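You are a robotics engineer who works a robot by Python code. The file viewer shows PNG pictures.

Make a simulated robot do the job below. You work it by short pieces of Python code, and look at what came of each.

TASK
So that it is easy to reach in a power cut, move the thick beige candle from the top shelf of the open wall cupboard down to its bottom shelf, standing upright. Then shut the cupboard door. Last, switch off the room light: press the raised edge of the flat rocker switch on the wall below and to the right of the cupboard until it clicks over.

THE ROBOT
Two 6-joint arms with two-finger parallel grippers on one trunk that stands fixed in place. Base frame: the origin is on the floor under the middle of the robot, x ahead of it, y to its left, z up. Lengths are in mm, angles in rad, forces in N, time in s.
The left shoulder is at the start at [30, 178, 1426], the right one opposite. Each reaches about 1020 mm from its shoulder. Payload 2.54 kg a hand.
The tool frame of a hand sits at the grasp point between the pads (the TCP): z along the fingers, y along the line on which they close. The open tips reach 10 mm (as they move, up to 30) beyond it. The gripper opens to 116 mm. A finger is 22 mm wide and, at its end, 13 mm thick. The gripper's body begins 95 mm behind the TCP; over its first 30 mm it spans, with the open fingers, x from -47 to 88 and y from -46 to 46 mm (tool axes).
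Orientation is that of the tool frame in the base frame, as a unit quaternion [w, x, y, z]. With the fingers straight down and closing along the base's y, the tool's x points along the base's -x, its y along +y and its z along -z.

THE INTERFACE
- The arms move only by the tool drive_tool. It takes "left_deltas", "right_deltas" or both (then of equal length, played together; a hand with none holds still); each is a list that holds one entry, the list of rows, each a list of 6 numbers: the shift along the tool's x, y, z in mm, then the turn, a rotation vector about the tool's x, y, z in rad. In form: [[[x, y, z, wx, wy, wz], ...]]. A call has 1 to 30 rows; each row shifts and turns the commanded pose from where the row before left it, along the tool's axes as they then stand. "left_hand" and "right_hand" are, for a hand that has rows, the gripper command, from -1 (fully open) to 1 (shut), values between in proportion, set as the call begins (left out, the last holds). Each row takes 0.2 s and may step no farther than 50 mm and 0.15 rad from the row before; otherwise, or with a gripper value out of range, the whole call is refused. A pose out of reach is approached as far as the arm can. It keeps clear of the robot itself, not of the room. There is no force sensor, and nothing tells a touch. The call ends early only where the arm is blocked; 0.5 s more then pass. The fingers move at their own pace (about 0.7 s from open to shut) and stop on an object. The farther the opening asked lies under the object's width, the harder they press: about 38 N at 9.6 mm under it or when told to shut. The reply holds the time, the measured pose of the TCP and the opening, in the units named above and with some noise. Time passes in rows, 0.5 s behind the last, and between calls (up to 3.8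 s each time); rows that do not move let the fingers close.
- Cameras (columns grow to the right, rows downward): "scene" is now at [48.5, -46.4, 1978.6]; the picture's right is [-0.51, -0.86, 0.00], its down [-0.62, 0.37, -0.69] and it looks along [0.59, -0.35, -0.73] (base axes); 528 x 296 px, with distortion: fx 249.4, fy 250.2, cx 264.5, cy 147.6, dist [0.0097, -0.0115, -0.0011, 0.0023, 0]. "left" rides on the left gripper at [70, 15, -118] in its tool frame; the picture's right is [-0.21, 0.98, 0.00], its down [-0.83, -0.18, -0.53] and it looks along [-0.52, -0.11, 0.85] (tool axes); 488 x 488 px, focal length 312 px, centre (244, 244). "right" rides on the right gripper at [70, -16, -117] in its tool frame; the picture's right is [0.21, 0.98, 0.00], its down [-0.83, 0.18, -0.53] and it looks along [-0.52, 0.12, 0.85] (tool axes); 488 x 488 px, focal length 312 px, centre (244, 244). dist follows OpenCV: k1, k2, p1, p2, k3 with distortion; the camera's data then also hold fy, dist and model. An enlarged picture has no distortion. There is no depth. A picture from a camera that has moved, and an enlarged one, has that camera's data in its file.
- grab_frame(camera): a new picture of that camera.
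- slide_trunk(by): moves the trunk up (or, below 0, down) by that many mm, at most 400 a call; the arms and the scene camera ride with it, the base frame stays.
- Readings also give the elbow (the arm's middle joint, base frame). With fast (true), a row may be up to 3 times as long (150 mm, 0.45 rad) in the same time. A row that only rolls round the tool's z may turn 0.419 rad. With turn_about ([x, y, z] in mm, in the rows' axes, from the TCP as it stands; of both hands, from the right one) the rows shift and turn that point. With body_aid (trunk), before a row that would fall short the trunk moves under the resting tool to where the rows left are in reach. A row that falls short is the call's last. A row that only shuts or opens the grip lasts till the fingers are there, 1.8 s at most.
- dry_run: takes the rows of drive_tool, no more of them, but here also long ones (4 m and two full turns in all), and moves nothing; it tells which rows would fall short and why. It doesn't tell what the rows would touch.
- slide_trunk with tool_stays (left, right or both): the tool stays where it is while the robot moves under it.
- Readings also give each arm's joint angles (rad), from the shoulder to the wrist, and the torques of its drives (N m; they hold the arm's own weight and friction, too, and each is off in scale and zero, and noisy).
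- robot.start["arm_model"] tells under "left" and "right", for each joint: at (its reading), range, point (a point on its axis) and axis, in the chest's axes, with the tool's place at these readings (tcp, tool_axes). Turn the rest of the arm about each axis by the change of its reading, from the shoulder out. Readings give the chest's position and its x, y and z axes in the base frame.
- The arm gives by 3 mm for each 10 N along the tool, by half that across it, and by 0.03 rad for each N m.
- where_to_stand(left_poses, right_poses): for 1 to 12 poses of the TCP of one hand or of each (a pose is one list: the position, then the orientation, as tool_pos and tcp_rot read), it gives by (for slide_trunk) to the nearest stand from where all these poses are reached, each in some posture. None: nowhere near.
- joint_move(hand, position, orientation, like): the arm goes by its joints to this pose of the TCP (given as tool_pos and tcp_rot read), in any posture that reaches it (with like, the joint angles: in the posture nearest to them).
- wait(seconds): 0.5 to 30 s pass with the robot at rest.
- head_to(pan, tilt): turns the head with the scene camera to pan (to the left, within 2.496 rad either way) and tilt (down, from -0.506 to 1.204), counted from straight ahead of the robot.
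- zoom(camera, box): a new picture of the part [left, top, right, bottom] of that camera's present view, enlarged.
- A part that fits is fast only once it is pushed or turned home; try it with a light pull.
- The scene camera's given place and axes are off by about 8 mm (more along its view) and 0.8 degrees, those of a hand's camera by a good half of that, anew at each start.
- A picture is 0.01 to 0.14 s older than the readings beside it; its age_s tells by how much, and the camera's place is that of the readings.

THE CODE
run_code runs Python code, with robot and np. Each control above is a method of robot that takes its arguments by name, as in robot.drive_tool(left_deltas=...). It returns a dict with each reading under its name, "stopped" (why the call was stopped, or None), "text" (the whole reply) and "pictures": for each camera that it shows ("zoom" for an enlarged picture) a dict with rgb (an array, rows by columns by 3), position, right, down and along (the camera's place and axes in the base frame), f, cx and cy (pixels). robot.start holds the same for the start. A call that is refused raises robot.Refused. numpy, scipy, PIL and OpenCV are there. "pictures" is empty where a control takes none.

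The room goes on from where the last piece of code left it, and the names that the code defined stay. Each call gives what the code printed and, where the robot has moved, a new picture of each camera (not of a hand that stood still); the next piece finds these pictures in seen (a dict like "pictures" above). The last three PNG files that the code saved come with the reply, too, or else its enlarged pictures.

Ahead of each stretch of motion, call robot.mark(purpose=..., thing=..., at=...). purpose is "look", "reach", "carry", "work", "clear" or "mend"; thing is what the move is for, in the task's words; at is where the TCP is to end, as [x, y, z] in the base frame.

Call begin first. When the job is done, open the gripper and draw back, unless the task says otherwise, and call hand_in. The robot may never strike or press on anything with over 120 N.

Request:
begin()

```text
The code runs in /workdir/runs/start0.
t: 0.0
left_tool_pos: [364.7, -22.2, 1794.7]
left_tcp_rot: [0.0, 0.0, 1.0, 0.0]
left_width: 116.2
left_joint angles: [-0.543, 0.386, 0.0, 0.489, 0.0, 1.569, 0.543]
left_joint torques: [0.72, -11.57, -0.73, -8.82, 0.15, -0.05, 0.11]
left_elbow: [148.2, 107.5, 1753.2]
right_tool_pos: [276.4, -330.5, 1795.1]
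right_tcp_rot: [0.0, 0.0, 1.0, -0.001]
right_width: 115.9
right_joint angles: [0.553, -0.019, 0.0, 0.637, 0.0, 1.571, -0.553]
right_joint torques: [0.67, -8.73, 0.32, -8.84, -0.04, -0.01, -0.04]
right_elbow: [22.6, -173.6, 1778.8]
trunk travel left (down, up): [-474.0, 66.0]
chest position: [2.0, -1.7, 1424.8]
chest axes: [[1.0, 0.0, -0.0017], [0.0, 1.0, 0.0009], [0.0017, -0.0009, 1.0]]
head pan, tilt: [-0.536, 0.812]
at 0 s; pictures: scene, right, left
```

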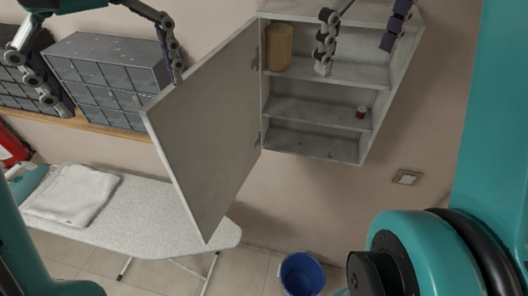

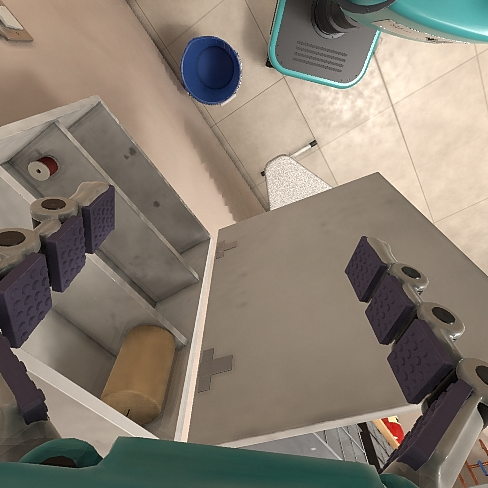

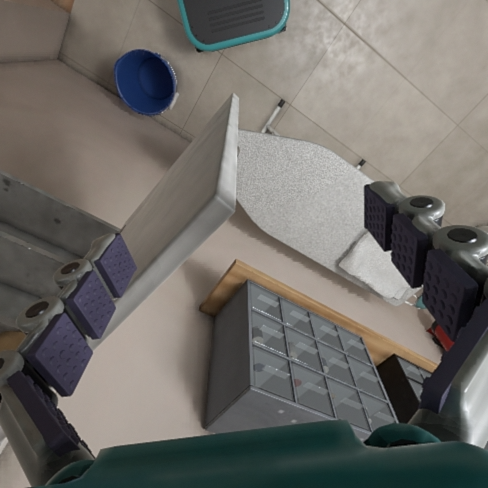

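```python
import json
np.set_printoptions(precision=3, suppress=True)
for k,v in robot.start.items():
    if k!='pictures': print(k, v)
for k,v in robot.start['pictures'].items():
    print(k, {a:(b if a!='rgb' else b.shape) for a,b in v.items()})
print([m for m in dir(robot) if not m.startswith('_')])
z=robot.zoom(camera='scene', box=[240,0,440,180])
print({a:(b if a!='rgb' else b.shape) for a,b in z['pictures']['zoom'].items()})
```

```text
stopped None
text t: 0.0
left_tool_pos: [364.7, -22.2, 1794.7]
left_tcp_rot: [0.0, 0.0, 1.0, 0.0]
left_width: 116.2
left_joint angles: [-0.543, 0.386, 0.0, 0.489, 0.0, 1.569, 0.543]
left_joint torques: [0.72, -11.57, -0.73, -8.82, 0.15, -0.05, 0.11]
left_elbow: [148.2, 107.5, 1753.2]
right_tool_pos: [276.4, -330.5, 1795.1]
right_tcp_rot: [0.0, 0.0, 1.0, -0.001]
right_width: 115.9
right_joint angles: [0.553, -0.019, 0.0, 0.637, 0.0, 1.571, -0.553]
right_joint torques: [0.67, -8.73, 0.32, -8.84, -0.04, -0.01, -0.04]
right_elbow: [22.6, -173.6, 1778.8]
trunk travel left (down, up): [-474.0, 66.0]
chest position: [2.0, -1.7, 1424.8]
chest axes: [[1.0, 0.0, -0.0017], [0.0, 1.0, 0.0009], [0.0017, -0.0009, 1.0]]
head pan, tilt: [-0.536, 0.812]
t 0.0
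left_tool_pos [364.7, -22.2, 1794.7]
left_tcp_rot [0.0, 0.0, 1.0, 0.0]
left_width 116.2
left_joint angles [-0.543, 0.386, 0.0, 0.489, 0.0, 1.569, 0.543]
left_joint torques [0.72, -11.57, -0.73, -8.82, 0.15, -0.05, 0.11]
left_elbow [148.2, 107.5, 1753.2]
right_tool_pos [276.4, -330.5, 1795.1]
right_tcp_rot [0.0, 0.0, 1.0, -0.001]
right_width 115.9
right_joint angles [0.553, -0.019, 0.0, 0.637, 0.0, 1.571, -0.553]
right_joint torques [0.67, -8.73, 0.32, -8.84, -0.04, -0.01, -0.04]
right_elbow [22.6, -173.6, 1778.8]
trunk travel left (down, up) [-474.0, 66.0]
chest position [2.0, -1.7, 1424.8]
chest axes [[1.0, 0.0, -0.0017], [0.0, 1.0, 0.0009], [0.0017, -0.0009, 1.0]]
head pan, tilt [-0.536, 0.812]
arm_model {'left': {'at': [-0.54227, 0.38642, 0.0, 0.48817, -0.00035, 1.56957, 0.54227], 'range': [[-2.25147, 2.25147], [-0.90757, 1.46608], [0.0, 0.0], [0.48869, 2.9147], [-2.86234, 2.86234], [-2.00713, 2.00713], [-3.00197, 3.00197]], 'point': [[27.8, 179.3, -162.5], [27.5, 179.4, 1.2], [61.6, 158.9, 99.5], [141.1, 110.9, 329.0], [271.7, 32.2, 617.6], [357.4, -19.5, 617.8], [357.6, -19.5, 552.8]], 'axis': [[-0.0017, 0.0009, 1.0], [0.0, 0.0, 0.0], [0.0, 0.0, 0.0], [0.0, 0.0, 0.0], [-0.8565, 0.5161, -0.0019], [0.5161, 0.8565, 0.0006], [-0.003, 0.0012, 1.0]], 'slides': [False, False, False, False, False, False, False], 'tcp': [358.1, -19.7, 372.8], 'tool_axes': [[-1.0, 0.0, -0.003], [0.0, 1.0, -0.0012], [0.003, -0.0012, -1.0]]}, 'right': {'at': [0.55379, -0.01937, 0.0, 0.63617, 0.00035, 1.5701, -0.55379], 'range': [[-2.25147, 2.25147], [-0.90757, 1.46608], [0.0, 0.0], [0.48869, 2.9147], [-2.86234, 2.86234], [-2.00713, 2.00713], [-3.00197, 3.00197]], 'point': [[27.8, -177.0, -162.2], [27.5, -176.9, 1.5], [25.6, -175.7, 107.6], [21.1, -172.9, 355.0], [185.6, -274.7, 617.9], [270.6,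 -327.3, 618.1], [270.8, -327.4, 553.1]], 'axis': [[0.0017, -0.0009, -1.0], [0.0, 0.0, 0.0], [0.0, 0.0, 0.0], [0.0, 0.0, 0.0], [0.8505, -0.526, 0.0019], [0.526, 0.8505, 0.0005], [0.0025, -0.001, -1.0]], 'slides': [False, False, False, False, False, False, False], 'tcp': [271.2, -327.5, 373.1], 'tool_axes': [[-1.0, 0.0, -0.0025], [0.0, 1.0, -0.001], [0.0025, -0.001, -1.0]]}}
scene {'position': array([  48.5,  -46.4, 1978.6]), 'right': array([-0.511, -0.86 ,  0.   ]), 'down': array([-0.625,  0.371, -0.687]), 'along': array([ 0.59 , -0.351, -0.727]), 'f': 249.4, 'cx': 264.5, 'cy': 147.6, 'fy': 250.2, 'dist': array([ 0.01 , -0.011, -0.001,  0.002,  0.   ]), 'model': 'radial', 'age_s': 0.026, 'rgb': (296, 528, 3)}
right {'position': array([ 206.8, -346.5, 1911.8]), 'right': array([-0.214,  0.977,  0.001]), 'down': array([0.826, 0.181, 0.534]), 'along': array([ 0.521,  0.115, -0.846]), 'f': 311.9, 'cx': 244.0, 'cy': 244.0, 'age_s': 0.042, 'rgb': (488, 488, 3)}
left {'position': array([ 293.4,   -7.8, 1912.2]), 'right': array([0.216, 0.976, 0.   ]), 'down': array([ 0.827, -0.183,  0.532]), 'along': array([ 0.52 , -0.115, -0.847]), 'f': 311.9, 'cx': 244.0, 'cy': 244.0, 'age_s': 0.032, 'rgb': (488, 488, 3)}
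['Refused', 'start']
{'position': array([  48.5,  -46.4, 1978.6]), 'right': array([-0.511, -0.86 ,  0.   ]), 'down': array([-0.625,  0.371, -0.687]), 'along': array([ 0.59 , -0.351, -0.727]), 'f': 412.9, 'cx': 140.0, 'cy': 242.6, 'age_s': 0.026, 'rgb': (296, 528, 3)}
at 0 s; pictures: 002_zoom.png
```

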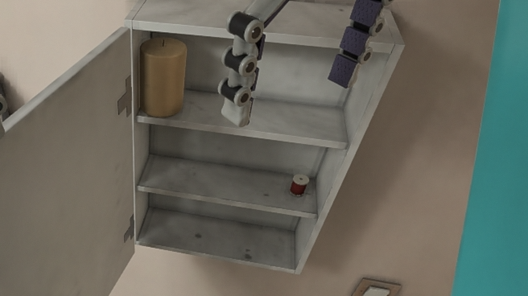

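```python
from PIL import Image, ImageDraw
import cv2
S0=robot.start['pictures']
def save(p,name,scale=2):
    im=Image.fromarray(p['rgb']); im=im.resize((im.width*scale,im.height*scale),Image.LANCZOS); im.save(name)
save(S0['scene'],'a_scene.png',3); save(S0['right'],'a_right.png',2); save(S0['left'],'a_left.png',2)
```

```text
at 0 s; pictures: a_scene.png, a_right.png, a_left.png
```

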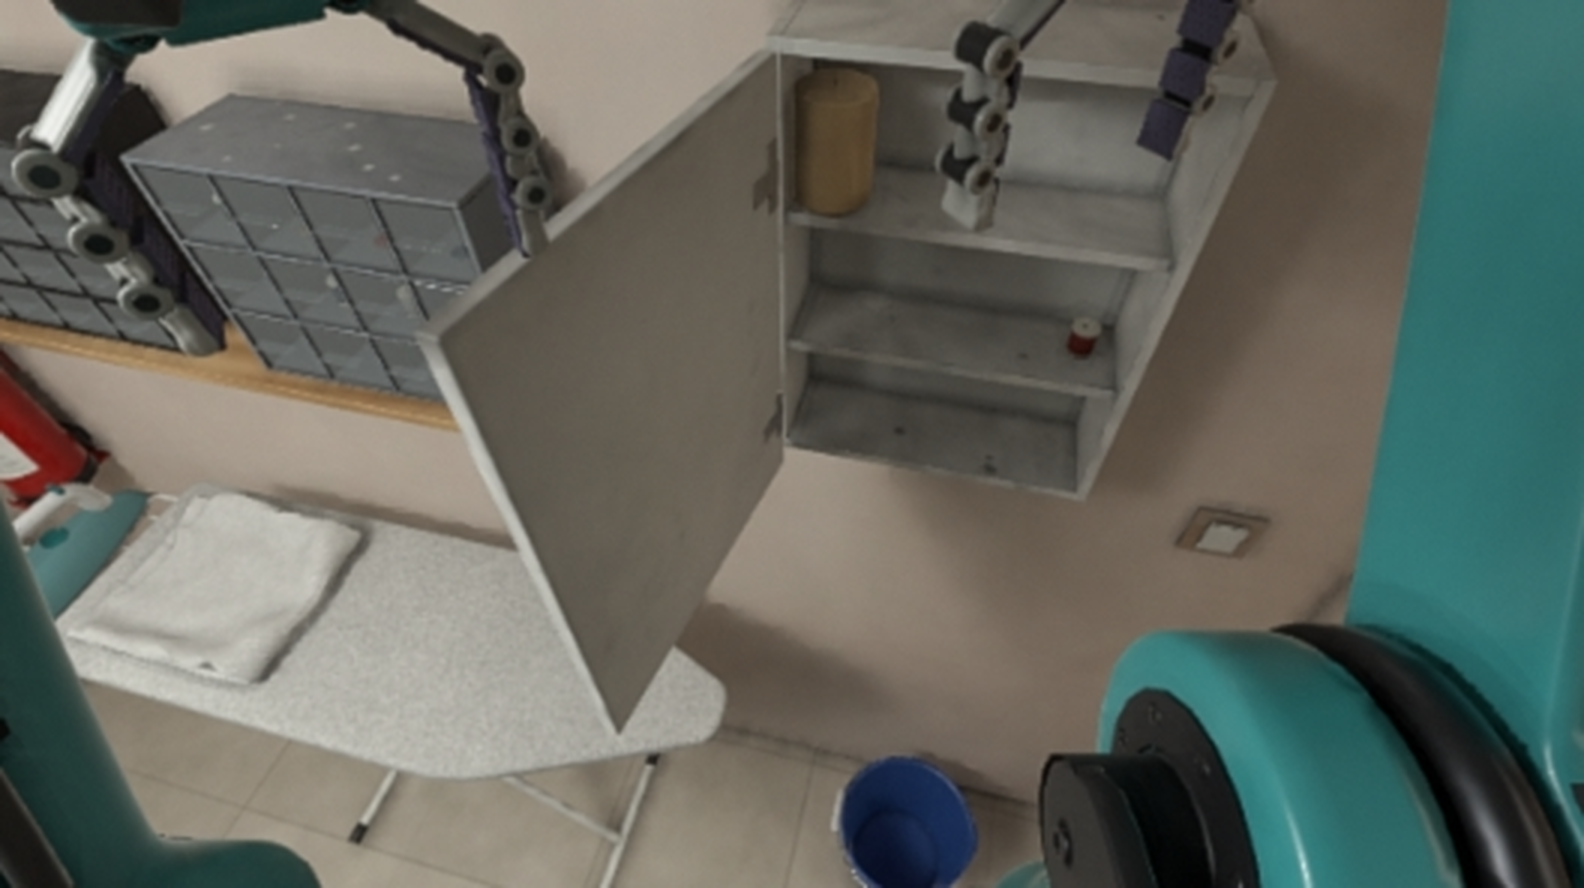

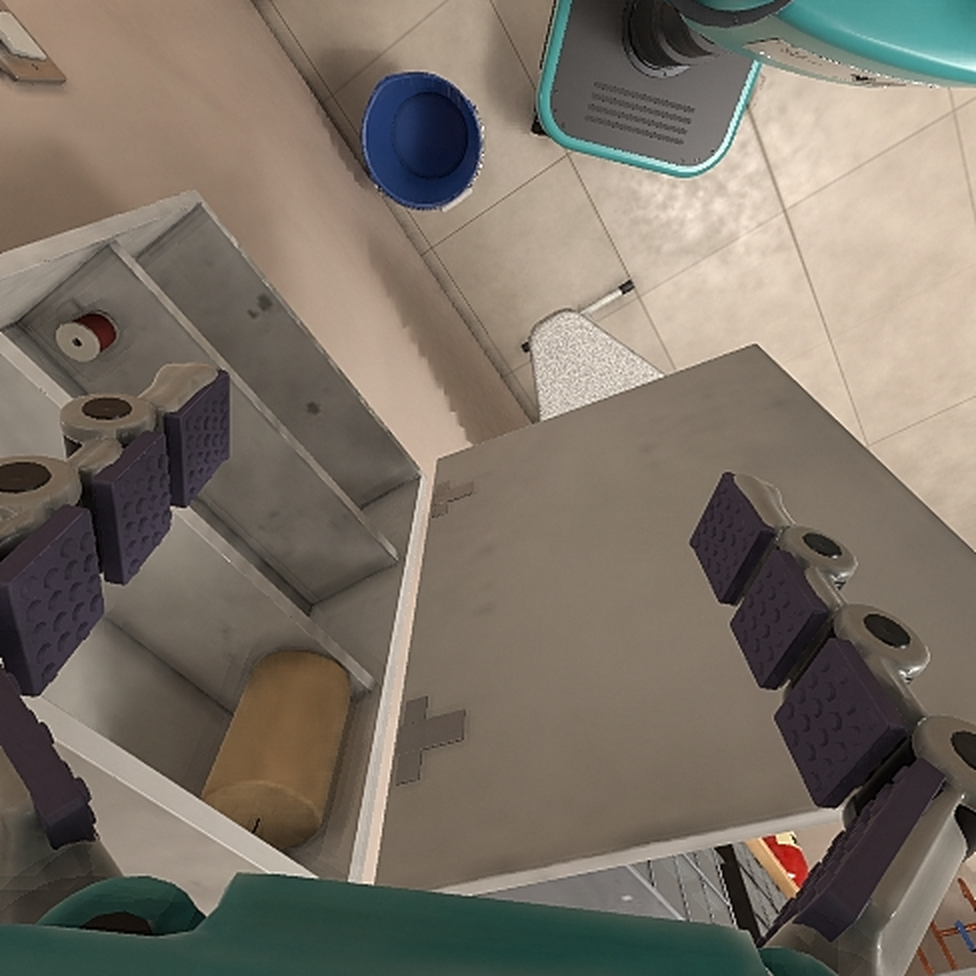

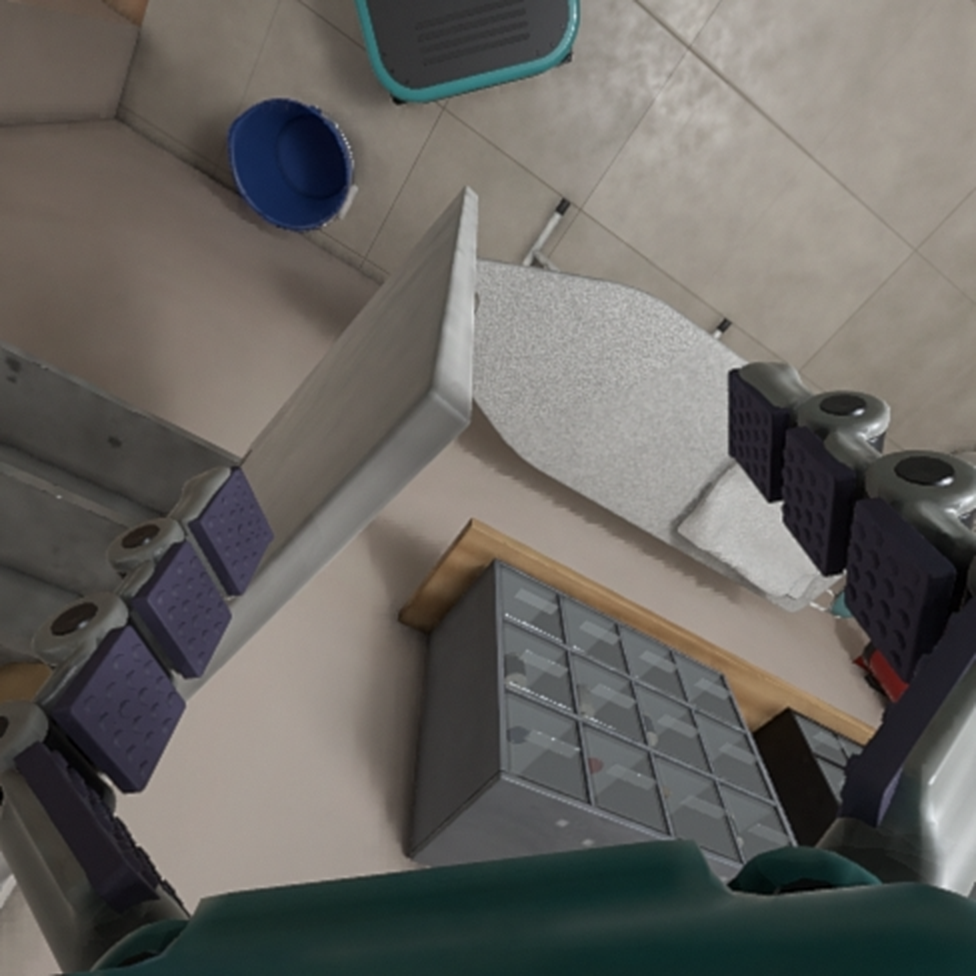

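```python
def ray(p,u,v):
    f=p['f']; fy=p.get('fy',f)
    x=(u-p['cx'])/f; y=(v-p['cy'])/fy
    if 'dist' in p and p['dist'] is not None:
        K=np.array([[f,0,p['cx']],[0,fy,p['cy']],[0,0,1.]])
        x,y=cv2.undistortPoints(np.array([[[u,v]]],float),K,np.array(p['dist'],float))[0,0]
    d=np.array(p['along'])+x*np.array(p['right'])+y*np.array(p['down'])
    return np.array(p['position'],float), d/np.linalg.norm(d)
def proj(p,X):
    X=np.array(X,float)-p['position']
    z=X@p['along']; x=X@p['right']/z; y=X@p['down']/z
    if 'dist' in p and p['dist'] is not None:
        k1,k2,p1,p2,k3=p['dist']; r2=x*x+y*y; c=1+k1*r2+k2*r2*r2+k3*r2**3
        x,y=x*c+2*p1*x*y+p2*(r2+2*x*x), y*c+p1*(r2+2*y*y)+2*p2*x*y
    return np.array([p['f']*x+p['cx'], p.get('fy',p['f'])*y+p['cy']])
def tri(obs):
    A=np.zeros((3,3));b=np.zeros(3);R=[]
    for p,u,v in obs:
        o,d=ray(p,u,v); M=np.eye(3)-np.outer(d,d); A+=M; b+=M@o; R.append((o,d))
    X=np.linalg.solve(A,b)
    return X,[round(float(np.linalg.norm(np.cross(X-o,d))),1) for o,d in R]
def hit(p,u,v,P0,n):
    o,d=ray(p,u,v); return o+d*((np.array(P0)-o)@n)/(d@n)
sc=lambda u,v:(S0['scene'],u/3,v/3); rr=lambda u,v:(S0['right'],u/2,v/2); ll=lambda u,v:(S0['left'],u/2,v/2)
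pts={'BR front outer':[sc(1084,498),rr(195,191)],
'BL front inner':[sc(790,443),rr(418,475)],
'door bot free':[sc(620,733),rr(755,344),ll(466,187)],
'door top free':[sc(438,340),ll(436,390)],
'door bot hinge':[sc(783,461),rr(438,460)],
'spot1':[sc(899,430),rr(313,408),ll(114,441)],
'spot2':[sc(990,466),rr(265,302),ll(13,367)],
'spool':[sc(1085,327),rr(77,342)],
'wick':[sc(836,82),rr(254,832)],
'mid shelf R':[sc(1114,391),rr(111,243)],
'mid shelf L':[sc(789,341),rr(394,564)],
'top shelf L':[sc(790,212),rr(360,698)],
'switch corner':[sc(1173,546),rr(66,80)],
'bucket':[sc(895,850),rr(432,135),ll(310,155)],
}
for k,o in pts.items(): print(k,*tri(o))
```

```text
BR front outer [ 318.492 -556.741 1373.857] [0.3, 0.3]
BL front inner [ 553.641 -344.349 1354.477] [2.9, 2.9]
door bot free [ 354.476  -46.151 1322.105] [5.8, 2.2, 5.8]
door top free [ 352.79   -39.038 1767.088] [5.1, 5.1]
door bot hinge [ 536.168 -326.232 1349.147] [4.5, 4.5]
spot1 [ 506.487 -458.696 1344.931] [11.1, 4.3, 9.5]
spot2 [ 409.273 -508.997 1347.807] [11.4, 4.8, 9.5]
spool [ 383.741 -558.853 1549.424] [1.8, 1.8]
wick [ 567.543 -397.043 1731.291] [6.8, 6.8]
mid shelf R [ 329.134 -549.798 1518.268] [0.7, 0.7]
mid shelf L [ 564.772 -350.77  1490.789] [4.0, 4.0]
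top shelf L [ 571.974 -356.145 1629.052] [4.4, 4.4]
switch corner [ 281.92  -741.01  1201.403] [0.1, 0.1]
bucket [ 319.511 -447.717  281.751] [13.4, 10.0, 13.3]
at 0 s; pictures: none, as the robot has not moved
```

```python
Z={}
def zm(name,cam,box,scale=2):
    p=robot.zoom(camera=cam,box=box)['pictures']['zoom']; Z[name]=p; save(p,name+'.png',scale); return p
zm('s1','scene',[240,0,350,85],3); zm('s2','scene',[330,0,440,90],3); zm('s3','scene',[245,90,390,175],3)
```

```text
at 0 s; pictures: s1.png, s2.png, s3.png
```

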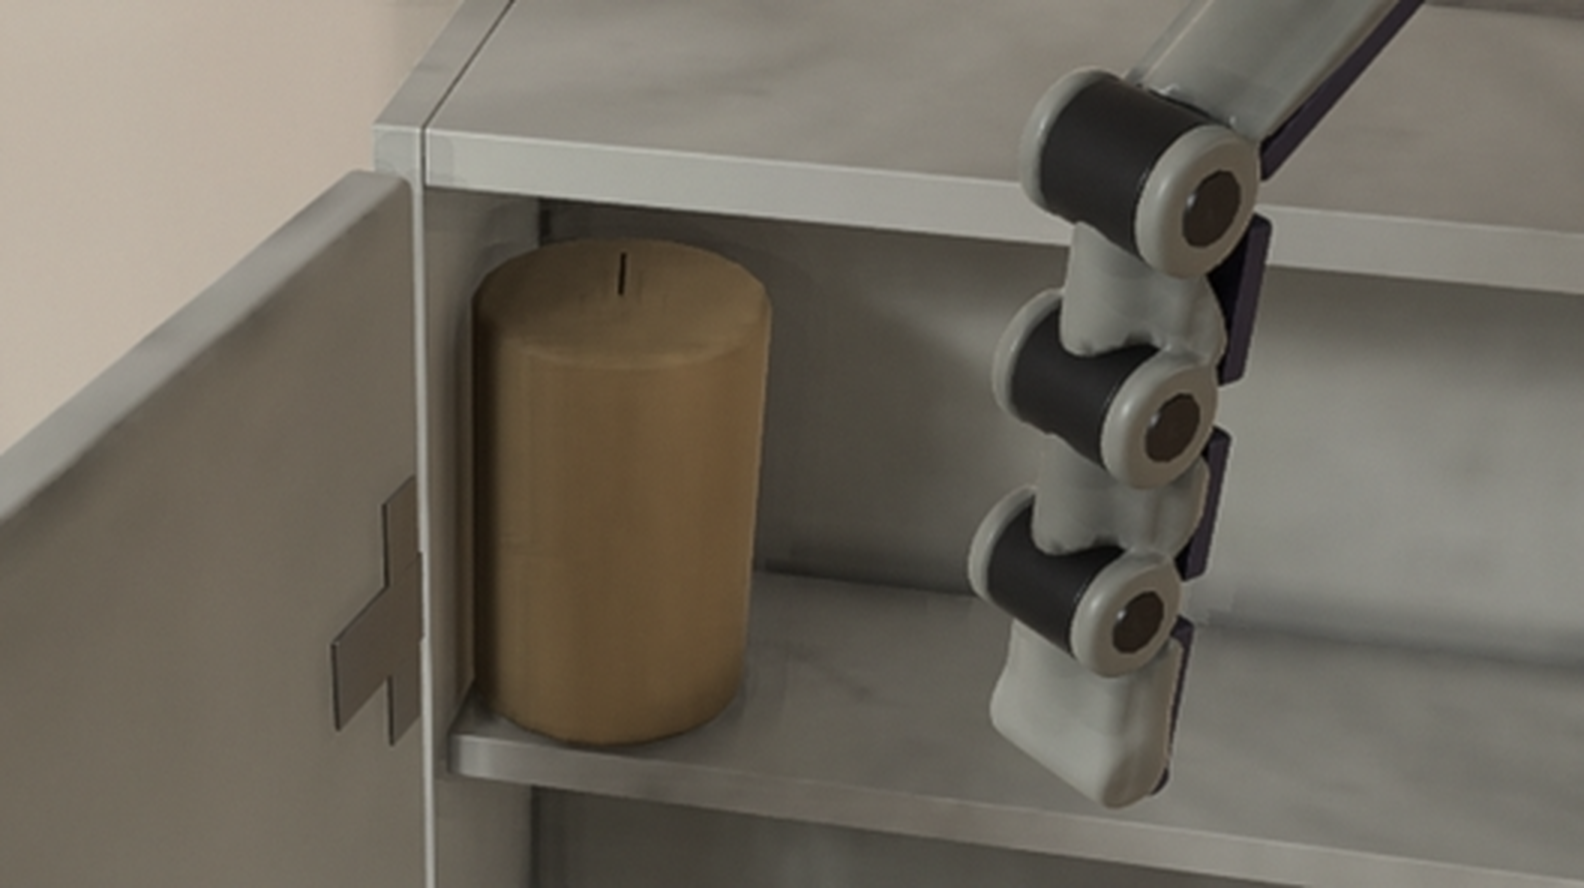

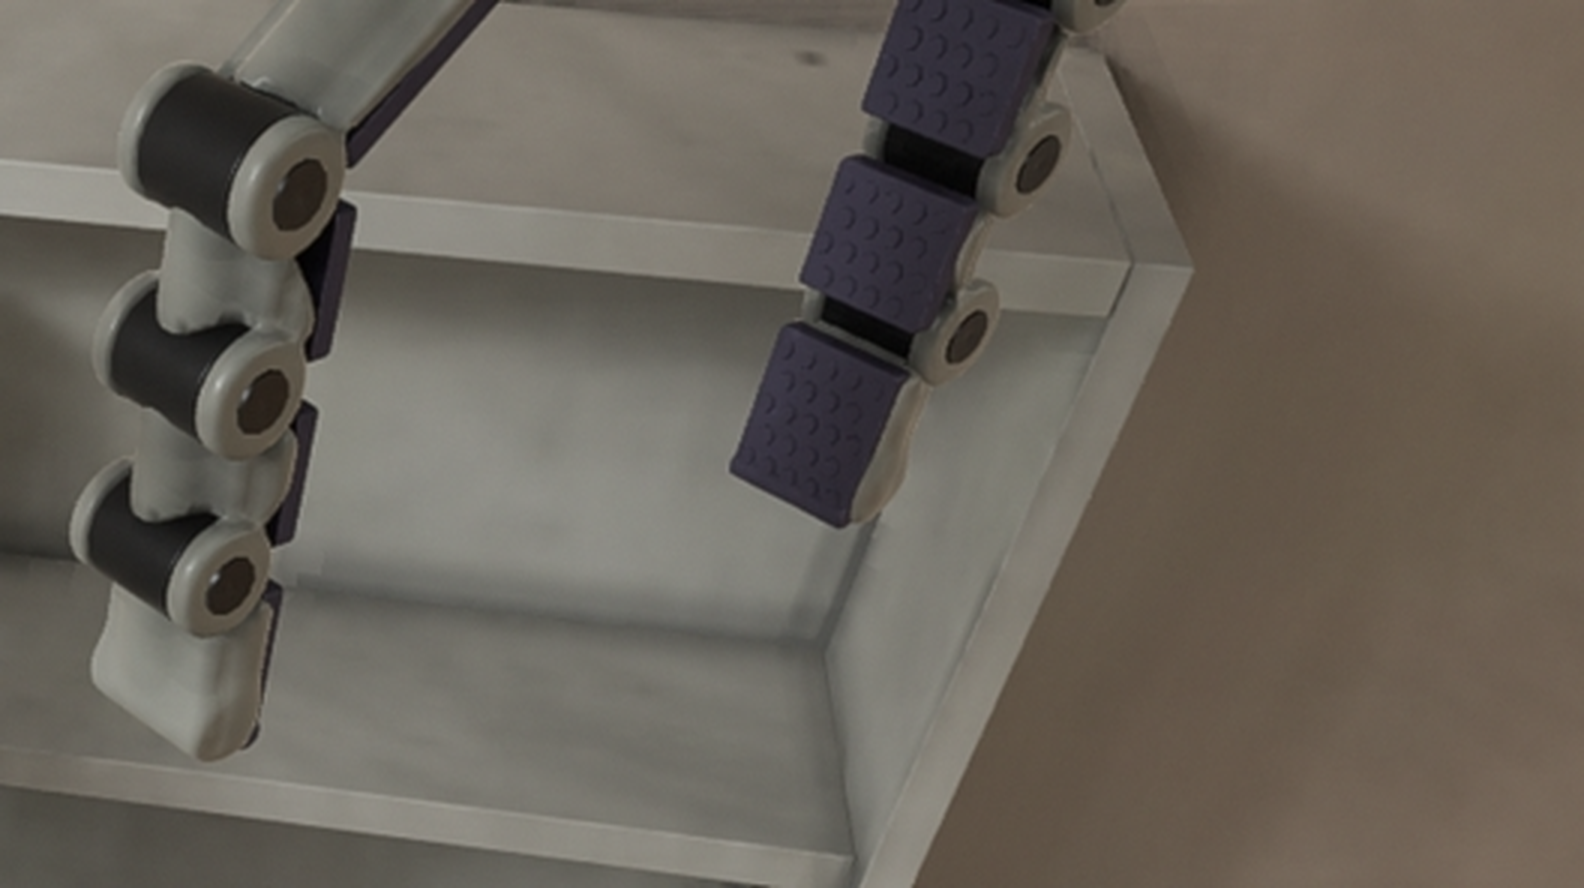

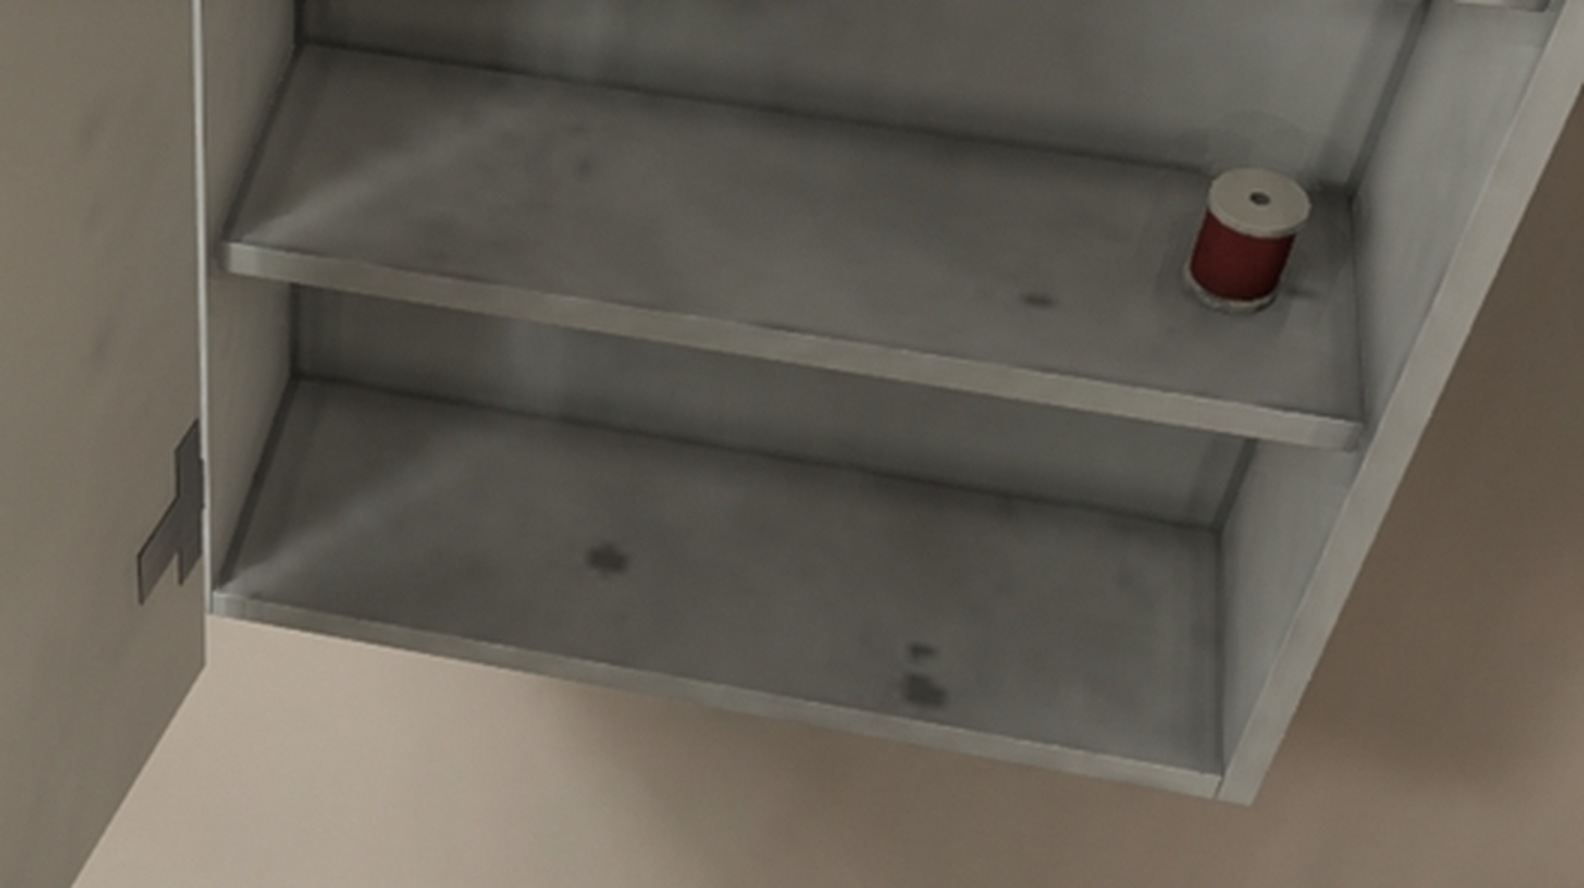

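```python
zm('r1','right',[70,290,250,470],2); zm('r2','right',[0,70,240,310],2); zm('s4','scene',[380,160,435,195],2)
```

```text
at 0 s; pictures: r1.png, r2.png, s4.png
```

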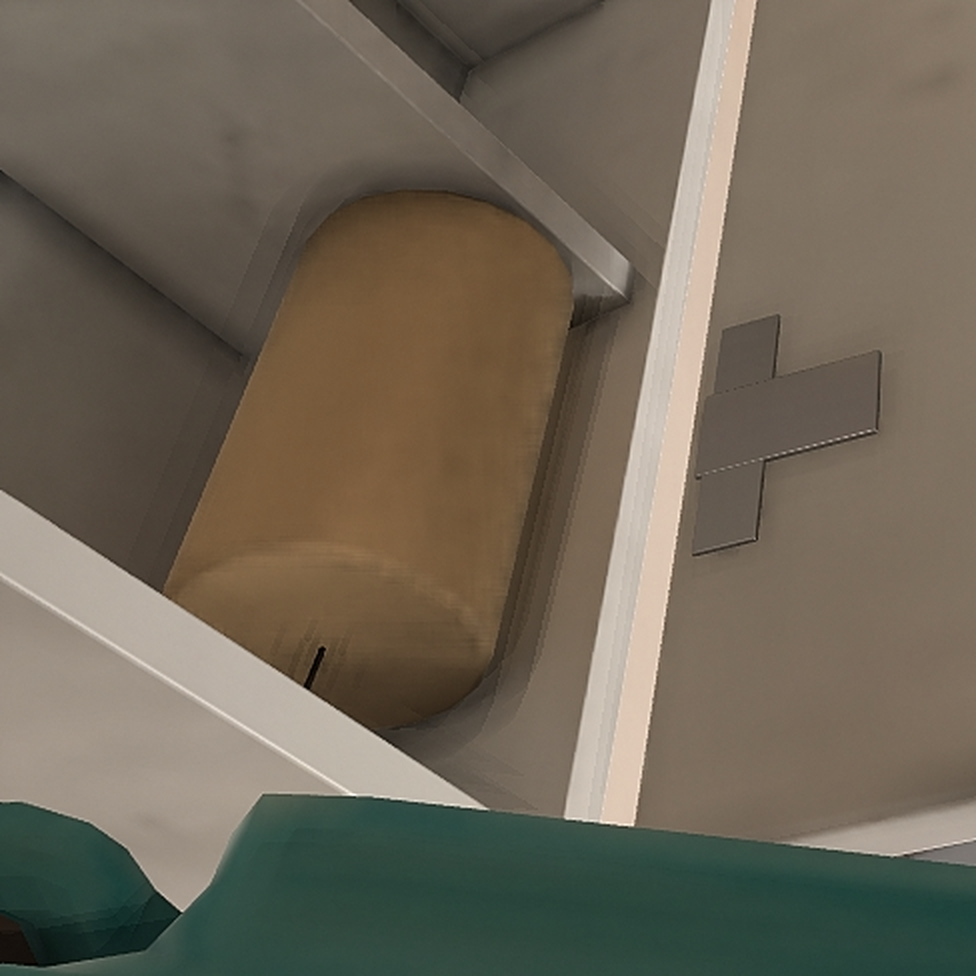

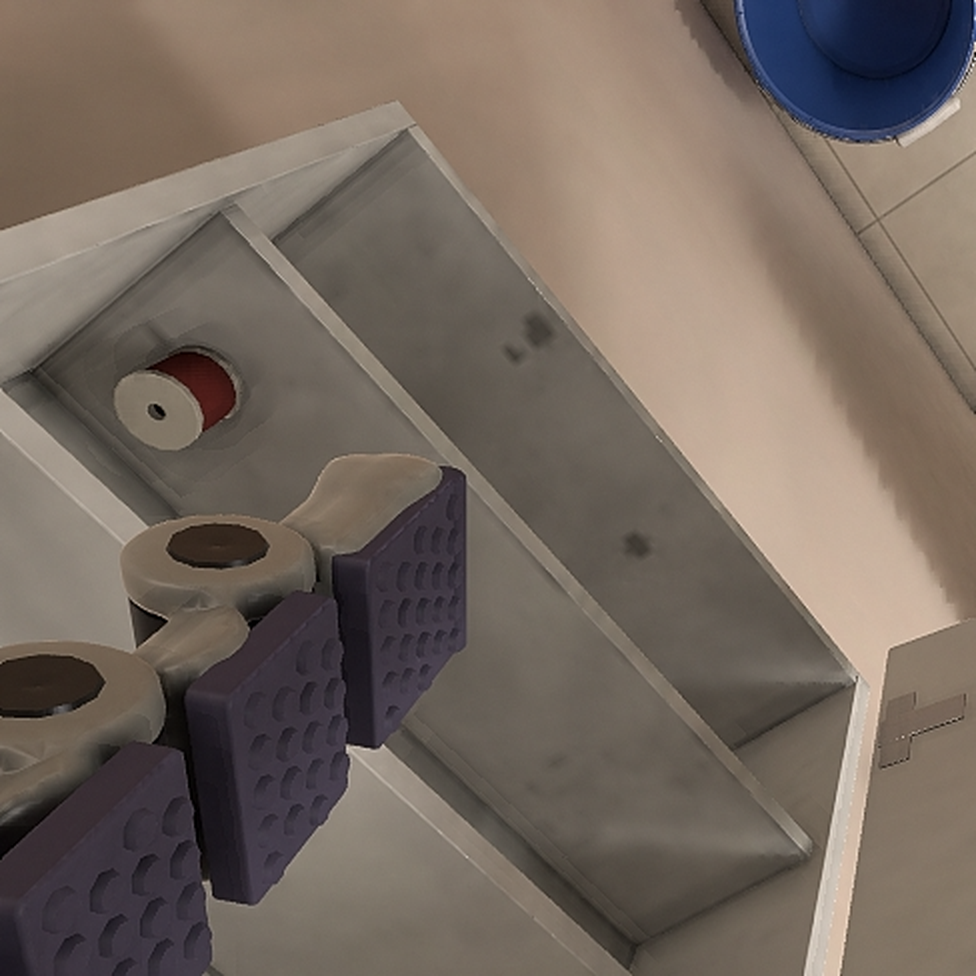

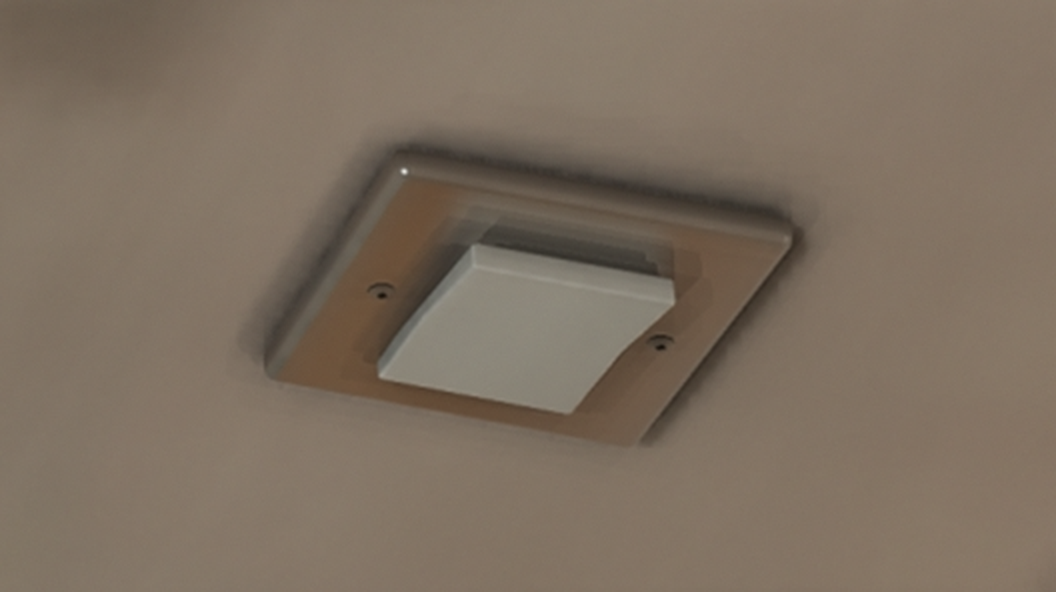

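```python
from scipy.optimize import least_squares
from scipy.spatial.transform import Rotation as Rot
for k in 'scene','right','left': Z[k+'0']=S0[k]
camof={'s1':'scene','s2':'scene','s3':'scene','s4':'scene','r1':'right','r2':'right','scene0':'scene','right0':'right','left0':'left'}
scl={'s1':3,'s2':3,'s3':3,'s4':2,'r1':2,'r2':2,'scene0':3,'right0':2,'left0':2}
def corr(p,c):
    # c: 6 offsets in the camera's own axes
    M=np.array([p['right'],p['down'],p['along']]).T
    M2=M@Rot.from_rotvec(c[3:]).as_matrix()
    q=dict(p); q['position']=np.array(p['position'])+M@c[:3]; q['right'],q['down'],q['along']=M2.T
    return q
names=['ox','oy','oz','yaw','W','D','t','z1','z2','H','ins','ts','Dw']
x0=dict(ox=553,oy=-344,oz=1355,yaw=-0.85,W=300,D=110,t=15,z1=140,z2=280,H=420,ins=8,ts=12,Dw=120)
MO=[('s1',374,125,'-t,0,H+t'),('s1',425,127,'0,0,H+t'),('s1',426,184,'0,0,H'),('s1',452,735,'0,ins,z2'),('s1',452,773,'0,ins,z2-ts'),
('s2',1193,268,'W+t,0,H+t'),('s2',1132,263,'W,0,H+t'),('s2',1111,316,'W,0,H'),('s2',853,858,'W,ins,z2'),('s2',826,645,'W,D,z2'),('s2',1100,50,'W+t,Dw,H+t'),
('s3',224,241,'0,ins,z1'),('s3',224,272,'0,ins,z1-ts'),('s3',298,43,'0,D,z1'),('s3',1360,423,'W,ins,z1'),('s3',1358,450,'W,ins,z1-ts'),('s3',1355,192,'W,D,z1'),
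('s3',213,593,'0,0,0'),('s3',295,376,'0,D,0'),('s3',1222,776,'W,0,0'),('s3',1220,528,'W,D,0'),('s3',1250,805,'W+t,0,-t'),
('r2',398,101,'W+t,0,-t'),('r2',408,128,'W,0,0'),('r2',222,210,'W,ins,z1'),('r2',33,372,'W,D,z1'),('r2',808,853,'0,ins,z1'),('r2',638,946,'0,D,z1'),('r2',856,682,'0,0,0'),
('r1',627,298,'0,ins,z2'),('r1',632,265,'0,ins,z2-ts'),('r1',472,68,'0,D,z1')]
FP={'spot1':[('s3',606,558),('r2',637,545),('left0',114,441)],'spot2':[('s3',922,690),('r2',538,331),('left0',13,367)],'spot3':[('s3',920,651),('r2',515,351),('left0',10,378)],
'spool':[('s3',1260,199),('r2',156,410)],'wick':[('s1',621,294),('r1',322,649)],
'h1':[('s1',336,731),('r1',880,351)],'h2':[('s1',332,644),('r1',878,431)],'h3':[('s1',392,745),('r1',779,315)],'h4':[('s1',383,504),('r1',757,540)],
'doorbf':[('scene0',620,733),('right0',755,344),('left0',466,187)],'doortf':[('scene0',438,340),('left0',436,390)],'doorbh':[('s3',205,664),('r2',889,648)],
'foot':[('scene0',652,761),('right0',627,287),('left0',563,206)],'foot2':[('scene0',357,832),('left0',724,326)],
}
def cframe(d):
    n=np.array([np.cos(d['yaw']),np.sin(d['yaw']),0]); u=np.array([n[1],-n[0],0]); return np.array([d['ox'],d['oy'],d['oz']]),u,n
def px(k,u,v): return np.array([(u+.5)/scl[k]-.5,(v+.5)/scl[k]-.5])
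def bundle(verbose=True):
    fk=list(FP)
    X0=[tri([(Z[k],*px(k,u,v)) for k,u,v in FP[f]])[0] for f in fk]
    v0=np.r_[[x0[n] for n in names],np.zeros(18),np.ravel(X0)]
    N=len(names)
    def un(v):
        return dict(zip(names,v[:N])),{'scene':v[N:N+6],'right':v[N+6:N+12],'left':v[N+12:N+18]},dict(zip(fk,v[N+18:].reshape(-1,3)))
    def res(v):
        d,C,P=un(v); O,u,n=cframe(d); r=[]
        cc={k:corr(Z[k],C[camof[k]]) for k in camof}
        for k,a,b,e in MO:
            l=eval(e,{},d); X=O+l[0]*u+l[1]*n+np.array([0,0,l[2]])
            r+=list((proj(cc[k],X)-px(k,a,b))/Z[k]['f']/0.0012)
        for f in fk:
            for k,a,b in FP[f]: r+=list((proj(cc[k],P[f])-px(k,a,b))/Z[k]['f']/(0.0025 if k.endswith('0') else 0.0012))
        r+=list(C['scene']/[4,4,7,.008,.008,.008])+list(C['right']/[2.5,2.5,4,.005,.005,.005])+list(C['left']/[2.5,2.5,4,.005,.005,.005])
        return np.array(r)
    s=least_squares(res,v0,loss='soft_l1',x_scale='jac')
    d,C,P=un(s.x); sd=np.sqrt(np.diag(np.linalg.inv(s.jac.T@s.jac)))
    if verbose:
        print({k:(round(float(d[k]),3),round(float(sd[i]),3)) for i,k in enumerate(names)}); print(C); print('rms',np.sqrt(np.mean(s.fun**2)),'max',np.abs(s.fun).max(),np.argmax(np.abs(s.fun))//2)
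    return d,C,P
d,C,P=bundle()
O,U,Nn=cframe(d)
def toC(X): X=np.array(X)-O; return np.array([X@U,X@Nn,X[2]])
def toB(l): return O+l[0]*U+l[1]*Nn+np.array([0,0,l[2]])
for k in P: print(k,P[k],toC(P[k]))
print(toC([30,178,1426]),toC([30,-178,1426]),toC(robot.start['left_tool_pos']),toC(robot.start['right_tool_pos']))
```

```text
{'ox': (581.847, 5.62), 'oy': (-344.39, 3.352), 'oz': (1300.088, 8.667), 'yaw': (-0.784, 0.005), 'W': (338.263, 4.33), 'D': (115.289, 1.639), 't': (11.539, 0.381), 'z1': (149.519, 2.577), 'z2': (302.188, 4.411), 'H': (444.098, 6.062), 'ins': (10.784, 1.006), 'ts': (11.384, 0.687), 'Dw': (126.594, 2.752)}
{'scene': array([-6.42 ,  2.904,  2.217, -0.025, -0.002,  0.006]), 'right': array([-0.117, -0.493, -1.93 , -0.   , -0.003, -0.002]), 'left': array([-1.065,  0.915, -0.163, -0.   ,  0.016, -0.   ])}
rms 4.683710090900383 max 41.76524647890439 62
spot1 [ 526.063 -471.141 1298.328] [129.124  50.046  -1.76 ]
spot2 [ 422.8   -526.107 1297.565] [240.973  15.778  -2.523]
spot3 [ 434.45  -535.983 1299.519] [239.735  31.     -0.569]
spool [ 414.112 -602.105 1482.726] [300.905  63.311 182.638]
wick [ 590.821 -402.483 1705.148] [ 34.781  47.387 405.06 ]
h1 [ 535.491 -290.641 1650.272] [ -5.302 -70.779 350.184]
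h2 [ 534.917 -290.442 1672.343] [ -5.037 -71.326 372.255]
h3 [ 551.406 -313.891 1631.204] [ -0.086 -43.091 331.116]
h4 [ 551.233 -313.596 1691.917] [ -0.173 -43.422 391.829]
doorbf [ 359.027  -34.478 1291.643] [ -61.978 -376.634   -8.445]
doortf [ 356.678  -34.618 1756.806] [ -60.219 -378.198  456.718]
doorbh [ 565.975 -329.589 1286.65 ] [  0.734 -21.69  -13.438]
foot [469.209 -11.067 658.873] [-156.378 -315.178 -641.215]
foot2 [1065.402  632.52   -43.057] [-1033.069  -347.773 -1343.145]
[  20.034 -759.622  125.912] [ 272.027 -508.155  125.912] [ -74.676 -381.291  494.612] [ 205.925 -226.021  495.012]
at 0 s; pictures: none, as the robot has not moved
```

```python
FP.pop('foot');FP.pop('foot2')
d,C,P=bundle()
O,U,Nn=cframe(d)
for k in P: print(k,P[k],toC(P[k]))
print(toC([30,178,1426]),toC([30,-178,1426]),toC(robot.start['left_tool_pos']),toC(robot.start['right_tool_pos']))
def cz(k): return corr(Z[k],C[camof[k]])
def hz(k,u,v,z): return toC(hit(cz(k),*px(k,u,v),toB([0,0,z]),np.array([0,0,1.])))
def hn(k,u,v,n): return toC(hit(cz(k),*px(k,u,v),toB([0,n,0]),Nn))
zt=toC(P['wick'])[2]
print('candle top rim',[hz('s1',*q,zt) for q in [(473,303),(771,305),(620,238),(620,368),(520,352),(720,352)]])
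print('candle bottom',[hz('s1',*q,d['z2']) for q in [(610,744),(520,728),(700,722),(742,675)]])
print('candle bottom r',[hz('r1',*q,d['z2']) for q in [(420,190),(340,208),(520,218),(570,275)]])
print('switch',[hn('s4',*q,d['Dw']-5) for q in [(400,168),(793,236),(637,447),(270,377)]])
print('rocker',[hn('s4',*q,d['Dw']-12) for q in [(474,265),(675,303),(571,413),(379,376)]])
```

```text
{'ox': (580.074, 5.685), 'oy': (-344.102, 3.322), 'oz': (1301.888, 8.796), 'yaw': (-0.784, 0.005), 'W': (337.376, 4.35), 'D': (115.076, 1.663), 't': (11.544, 0.384), 'z1': (148.913, 2.577), 'z2': (301.16, 4.417), 'H': (442.725, 6.076), 'ins': (10.892, 1.011), 'ts': (11.344, 0.688), 'Dw': (126.354, 2.74)}
{'scene': array([-5.406,  3.463,  2.371, -0.024, -0.003,  0.006]), 'right': array([-0.085, -0.406, -2.083,  0.001, -0.002, -0.002]), 'left': array([-1.068,  0.972, -0.098,  0.001,  0.014,  0.   ])}
rms 0.7296387079724981 max 3.0345697401150713 61
spot1 [ 524.278 -470.544 1300.36 ] [128.956  49.711  -1.529]
spot2 [ 421.477 -525.437 1299.512] [240.399  15.623  -2.376]
spot3 [ 433.012 -535.236 1301.563] [239.199  30.711  -0.325]
spool [ 413.114 -601.288 1483.93 ] [300.037  63.232 182.042]
wick [ 589.039 -402.012 1705.715] [ 34.699  47.223 403.827]
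h1 [ 534.078 -290.622 1650.838] [ -5.424 -70.33  348.95 ]
h2 [ 533.51  -290.424 1672.857] [ -5.164 -70.872 370.969]
h3 [ 549.916 -313.794 1631.845] [ -0.187 -42.755 329.957]
h4 [ 549.746 -313.495 1692.409] [ -0.278 -43.087 390.521]
doorbf [ 358.158  -35.042 1292.535] [ -62.33  -375.339   -9.353]
doortf [ 357.038  -35.06  1755.67 ] [ -61.526 -376.12   453.782]
doorbh [ 564.145 -329.456 1288.405] [  0.867 -21.621 -13.483]
[  18.345 -758.179  124.112] [ 270.551 -506.925  124.112] [ -76.045 -379.768  492.812] [ 204.687 -224.735  493.212]
candle top rim [array([  1.561,  33.237, 403.827]), array([ 71.202,  48.493, 403.827]), array([ 28.011,  78.417, 403.827]), array([ 43.099,   6.978, 403.827]), array([ 18.711,   9.84 , 403.827]), array([ 63.995,  20.535, 403.827])]
candle bottom [array([ 42.092,  16.627, 301.16 ]), array([ 17.336,  18.742, 301.16 ]), array([ 63.   ,  32.748, 301.16 ]), array([ 69.599,  58.84 , 301.16 ])]
candle bottom r [array([ 62.055,  30.077, 301.16 ]), array([ 68.32 ,  52.269, 301.16 ]), array([ 40.071,  14.968, 301.16 ]), array([ 15.871,  17.957, 301.16 ])]
switch [array([ 529.988,  121.354, -128.68 ]), array([ 615.108,  121.354, -127.648]), array([ 617.083,  121.354, -214.795]), array([ 531.497,  121.354, -214.599])]
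rocker [array([ 553.722,  114.354, -150.045]), array([ 598.156,  114.354, -150.42 ]), array([ 594.242,  114.354, -197.852]), array([ 550.14 ,  114.354, -197.549])]
at 0 s; pictures: none, as the robot has not moved
```

```python
robot.mark(purpose='look',thing='cupboard and candle',at=robot.start['right_tool_pos'])
r=robot.head_to(pan=-0.62,tilt=0.35)
print(r['text'])
p=robot.grab_frame(camera='scene')['pictures']['scene']; Z['sB']=p; camof['sB']='scene'; scl['sB']=3; save(p,'sB.png',3)
```

```text
t: 1.3
left_tool_pos: [364.8, -22.1, 1794.8]
left_tcp_rot: [-0.001, 0.0, 1.0, 0.001]
left_width: 116.2
left_joint angles: [-0.543, 0.394, 0.0, 0.48, 0.0, 1.571, 0.543]
left_joint torques: [0.39, -11.34, -0.65, -8.76, 0.14, 0.0, 0.16]
left_elbow: [145.5, 108.5, 1753.3]
right_tool_pos: [276.4, -330.3, 1794.9]
right_tcp_rot: [0.0, 0.0, 1.0, 0.0]
right_width: 115.9
right_joint angles: [0.553, -0.019, 0.0, 0.637, 0.0, 1.571, -0.553]
right_joint torques: [0.53, -8.47, 0.42, -8.9, 0.01, 0.05, -0.09]
right_elbow: [24.5, -173.6, 1779.4]
trunk travel left (down, up): [-474.0, 66.0]
chest position: [2.0, -1.7, 1424.8]
chest axes: [[1.0, 0.0, -0.0018], [0.0, 1.0, 0.0009], [0.0018, -0.0009, 1.0]]
head pan, tilt: [-0.62, 0.351]
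at 1 s; pictures: scene, sB.png
```

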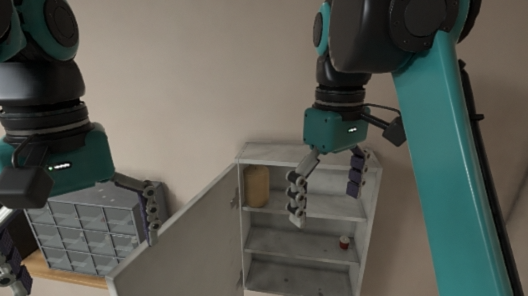

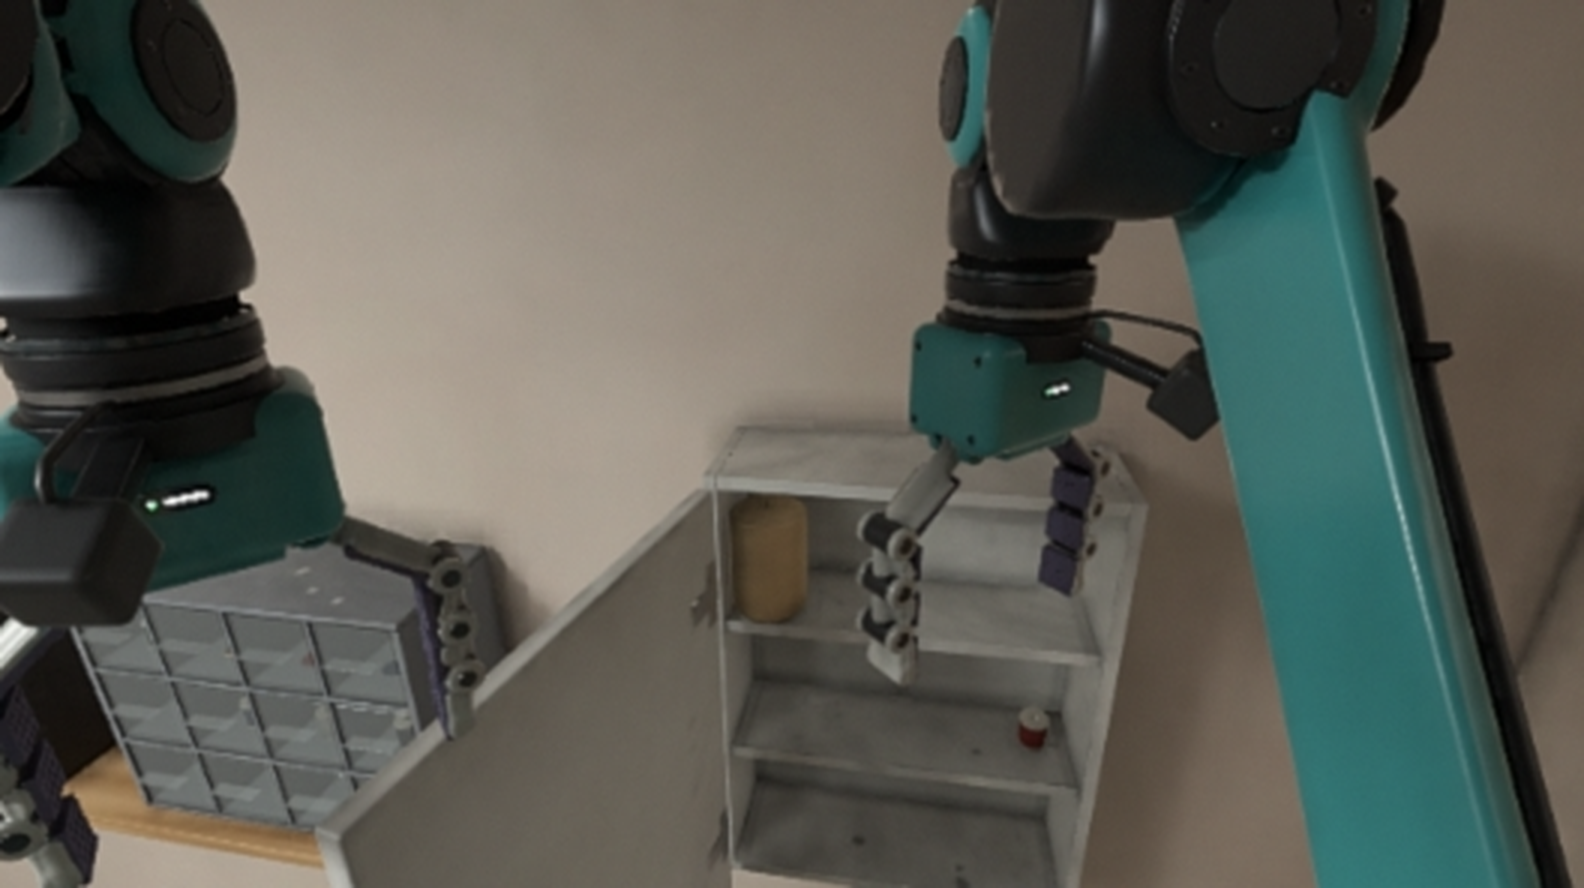

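```python
def zm(name,cam,box,scale=2):
    p=robot.zoom(camera=cam,box=box)['pictures']['zoom']; Z[name]=p; camof[name]=cam; scl[name]=scale; save(p,name+'.png',scale); return p
zm('b1','scene',[270,80,420,240],3); zm('b2','scene',[225,135,335,220],3); zm('b3','scene',[235,205,385,296],3)
print({a:(b if a!='rgb' else b.shape) for a,b in Z['sB'].items()})
```

```text
{'position': array([  57.4,  -61.7, 2023.3]), 'right': array([-0.581, -0.814,  0.   ]), 'down': array([-0.281,  0.2  , -0.939]), 'along': array([ 0.764, -0.545, -0.345]), 'f': 249.4, 'cx': 264.5, 'cy': 147.6, 'fy': 250.2, 'dist': array([ 0.01 , -0.011, -0.001,  0.002,  0.   ]), 'model': 'radial', 'age_s': 0.037, 'rgb': (296, 528, 3)}
at 1 s; pictures: b1.png, b2.png, b3.png
```

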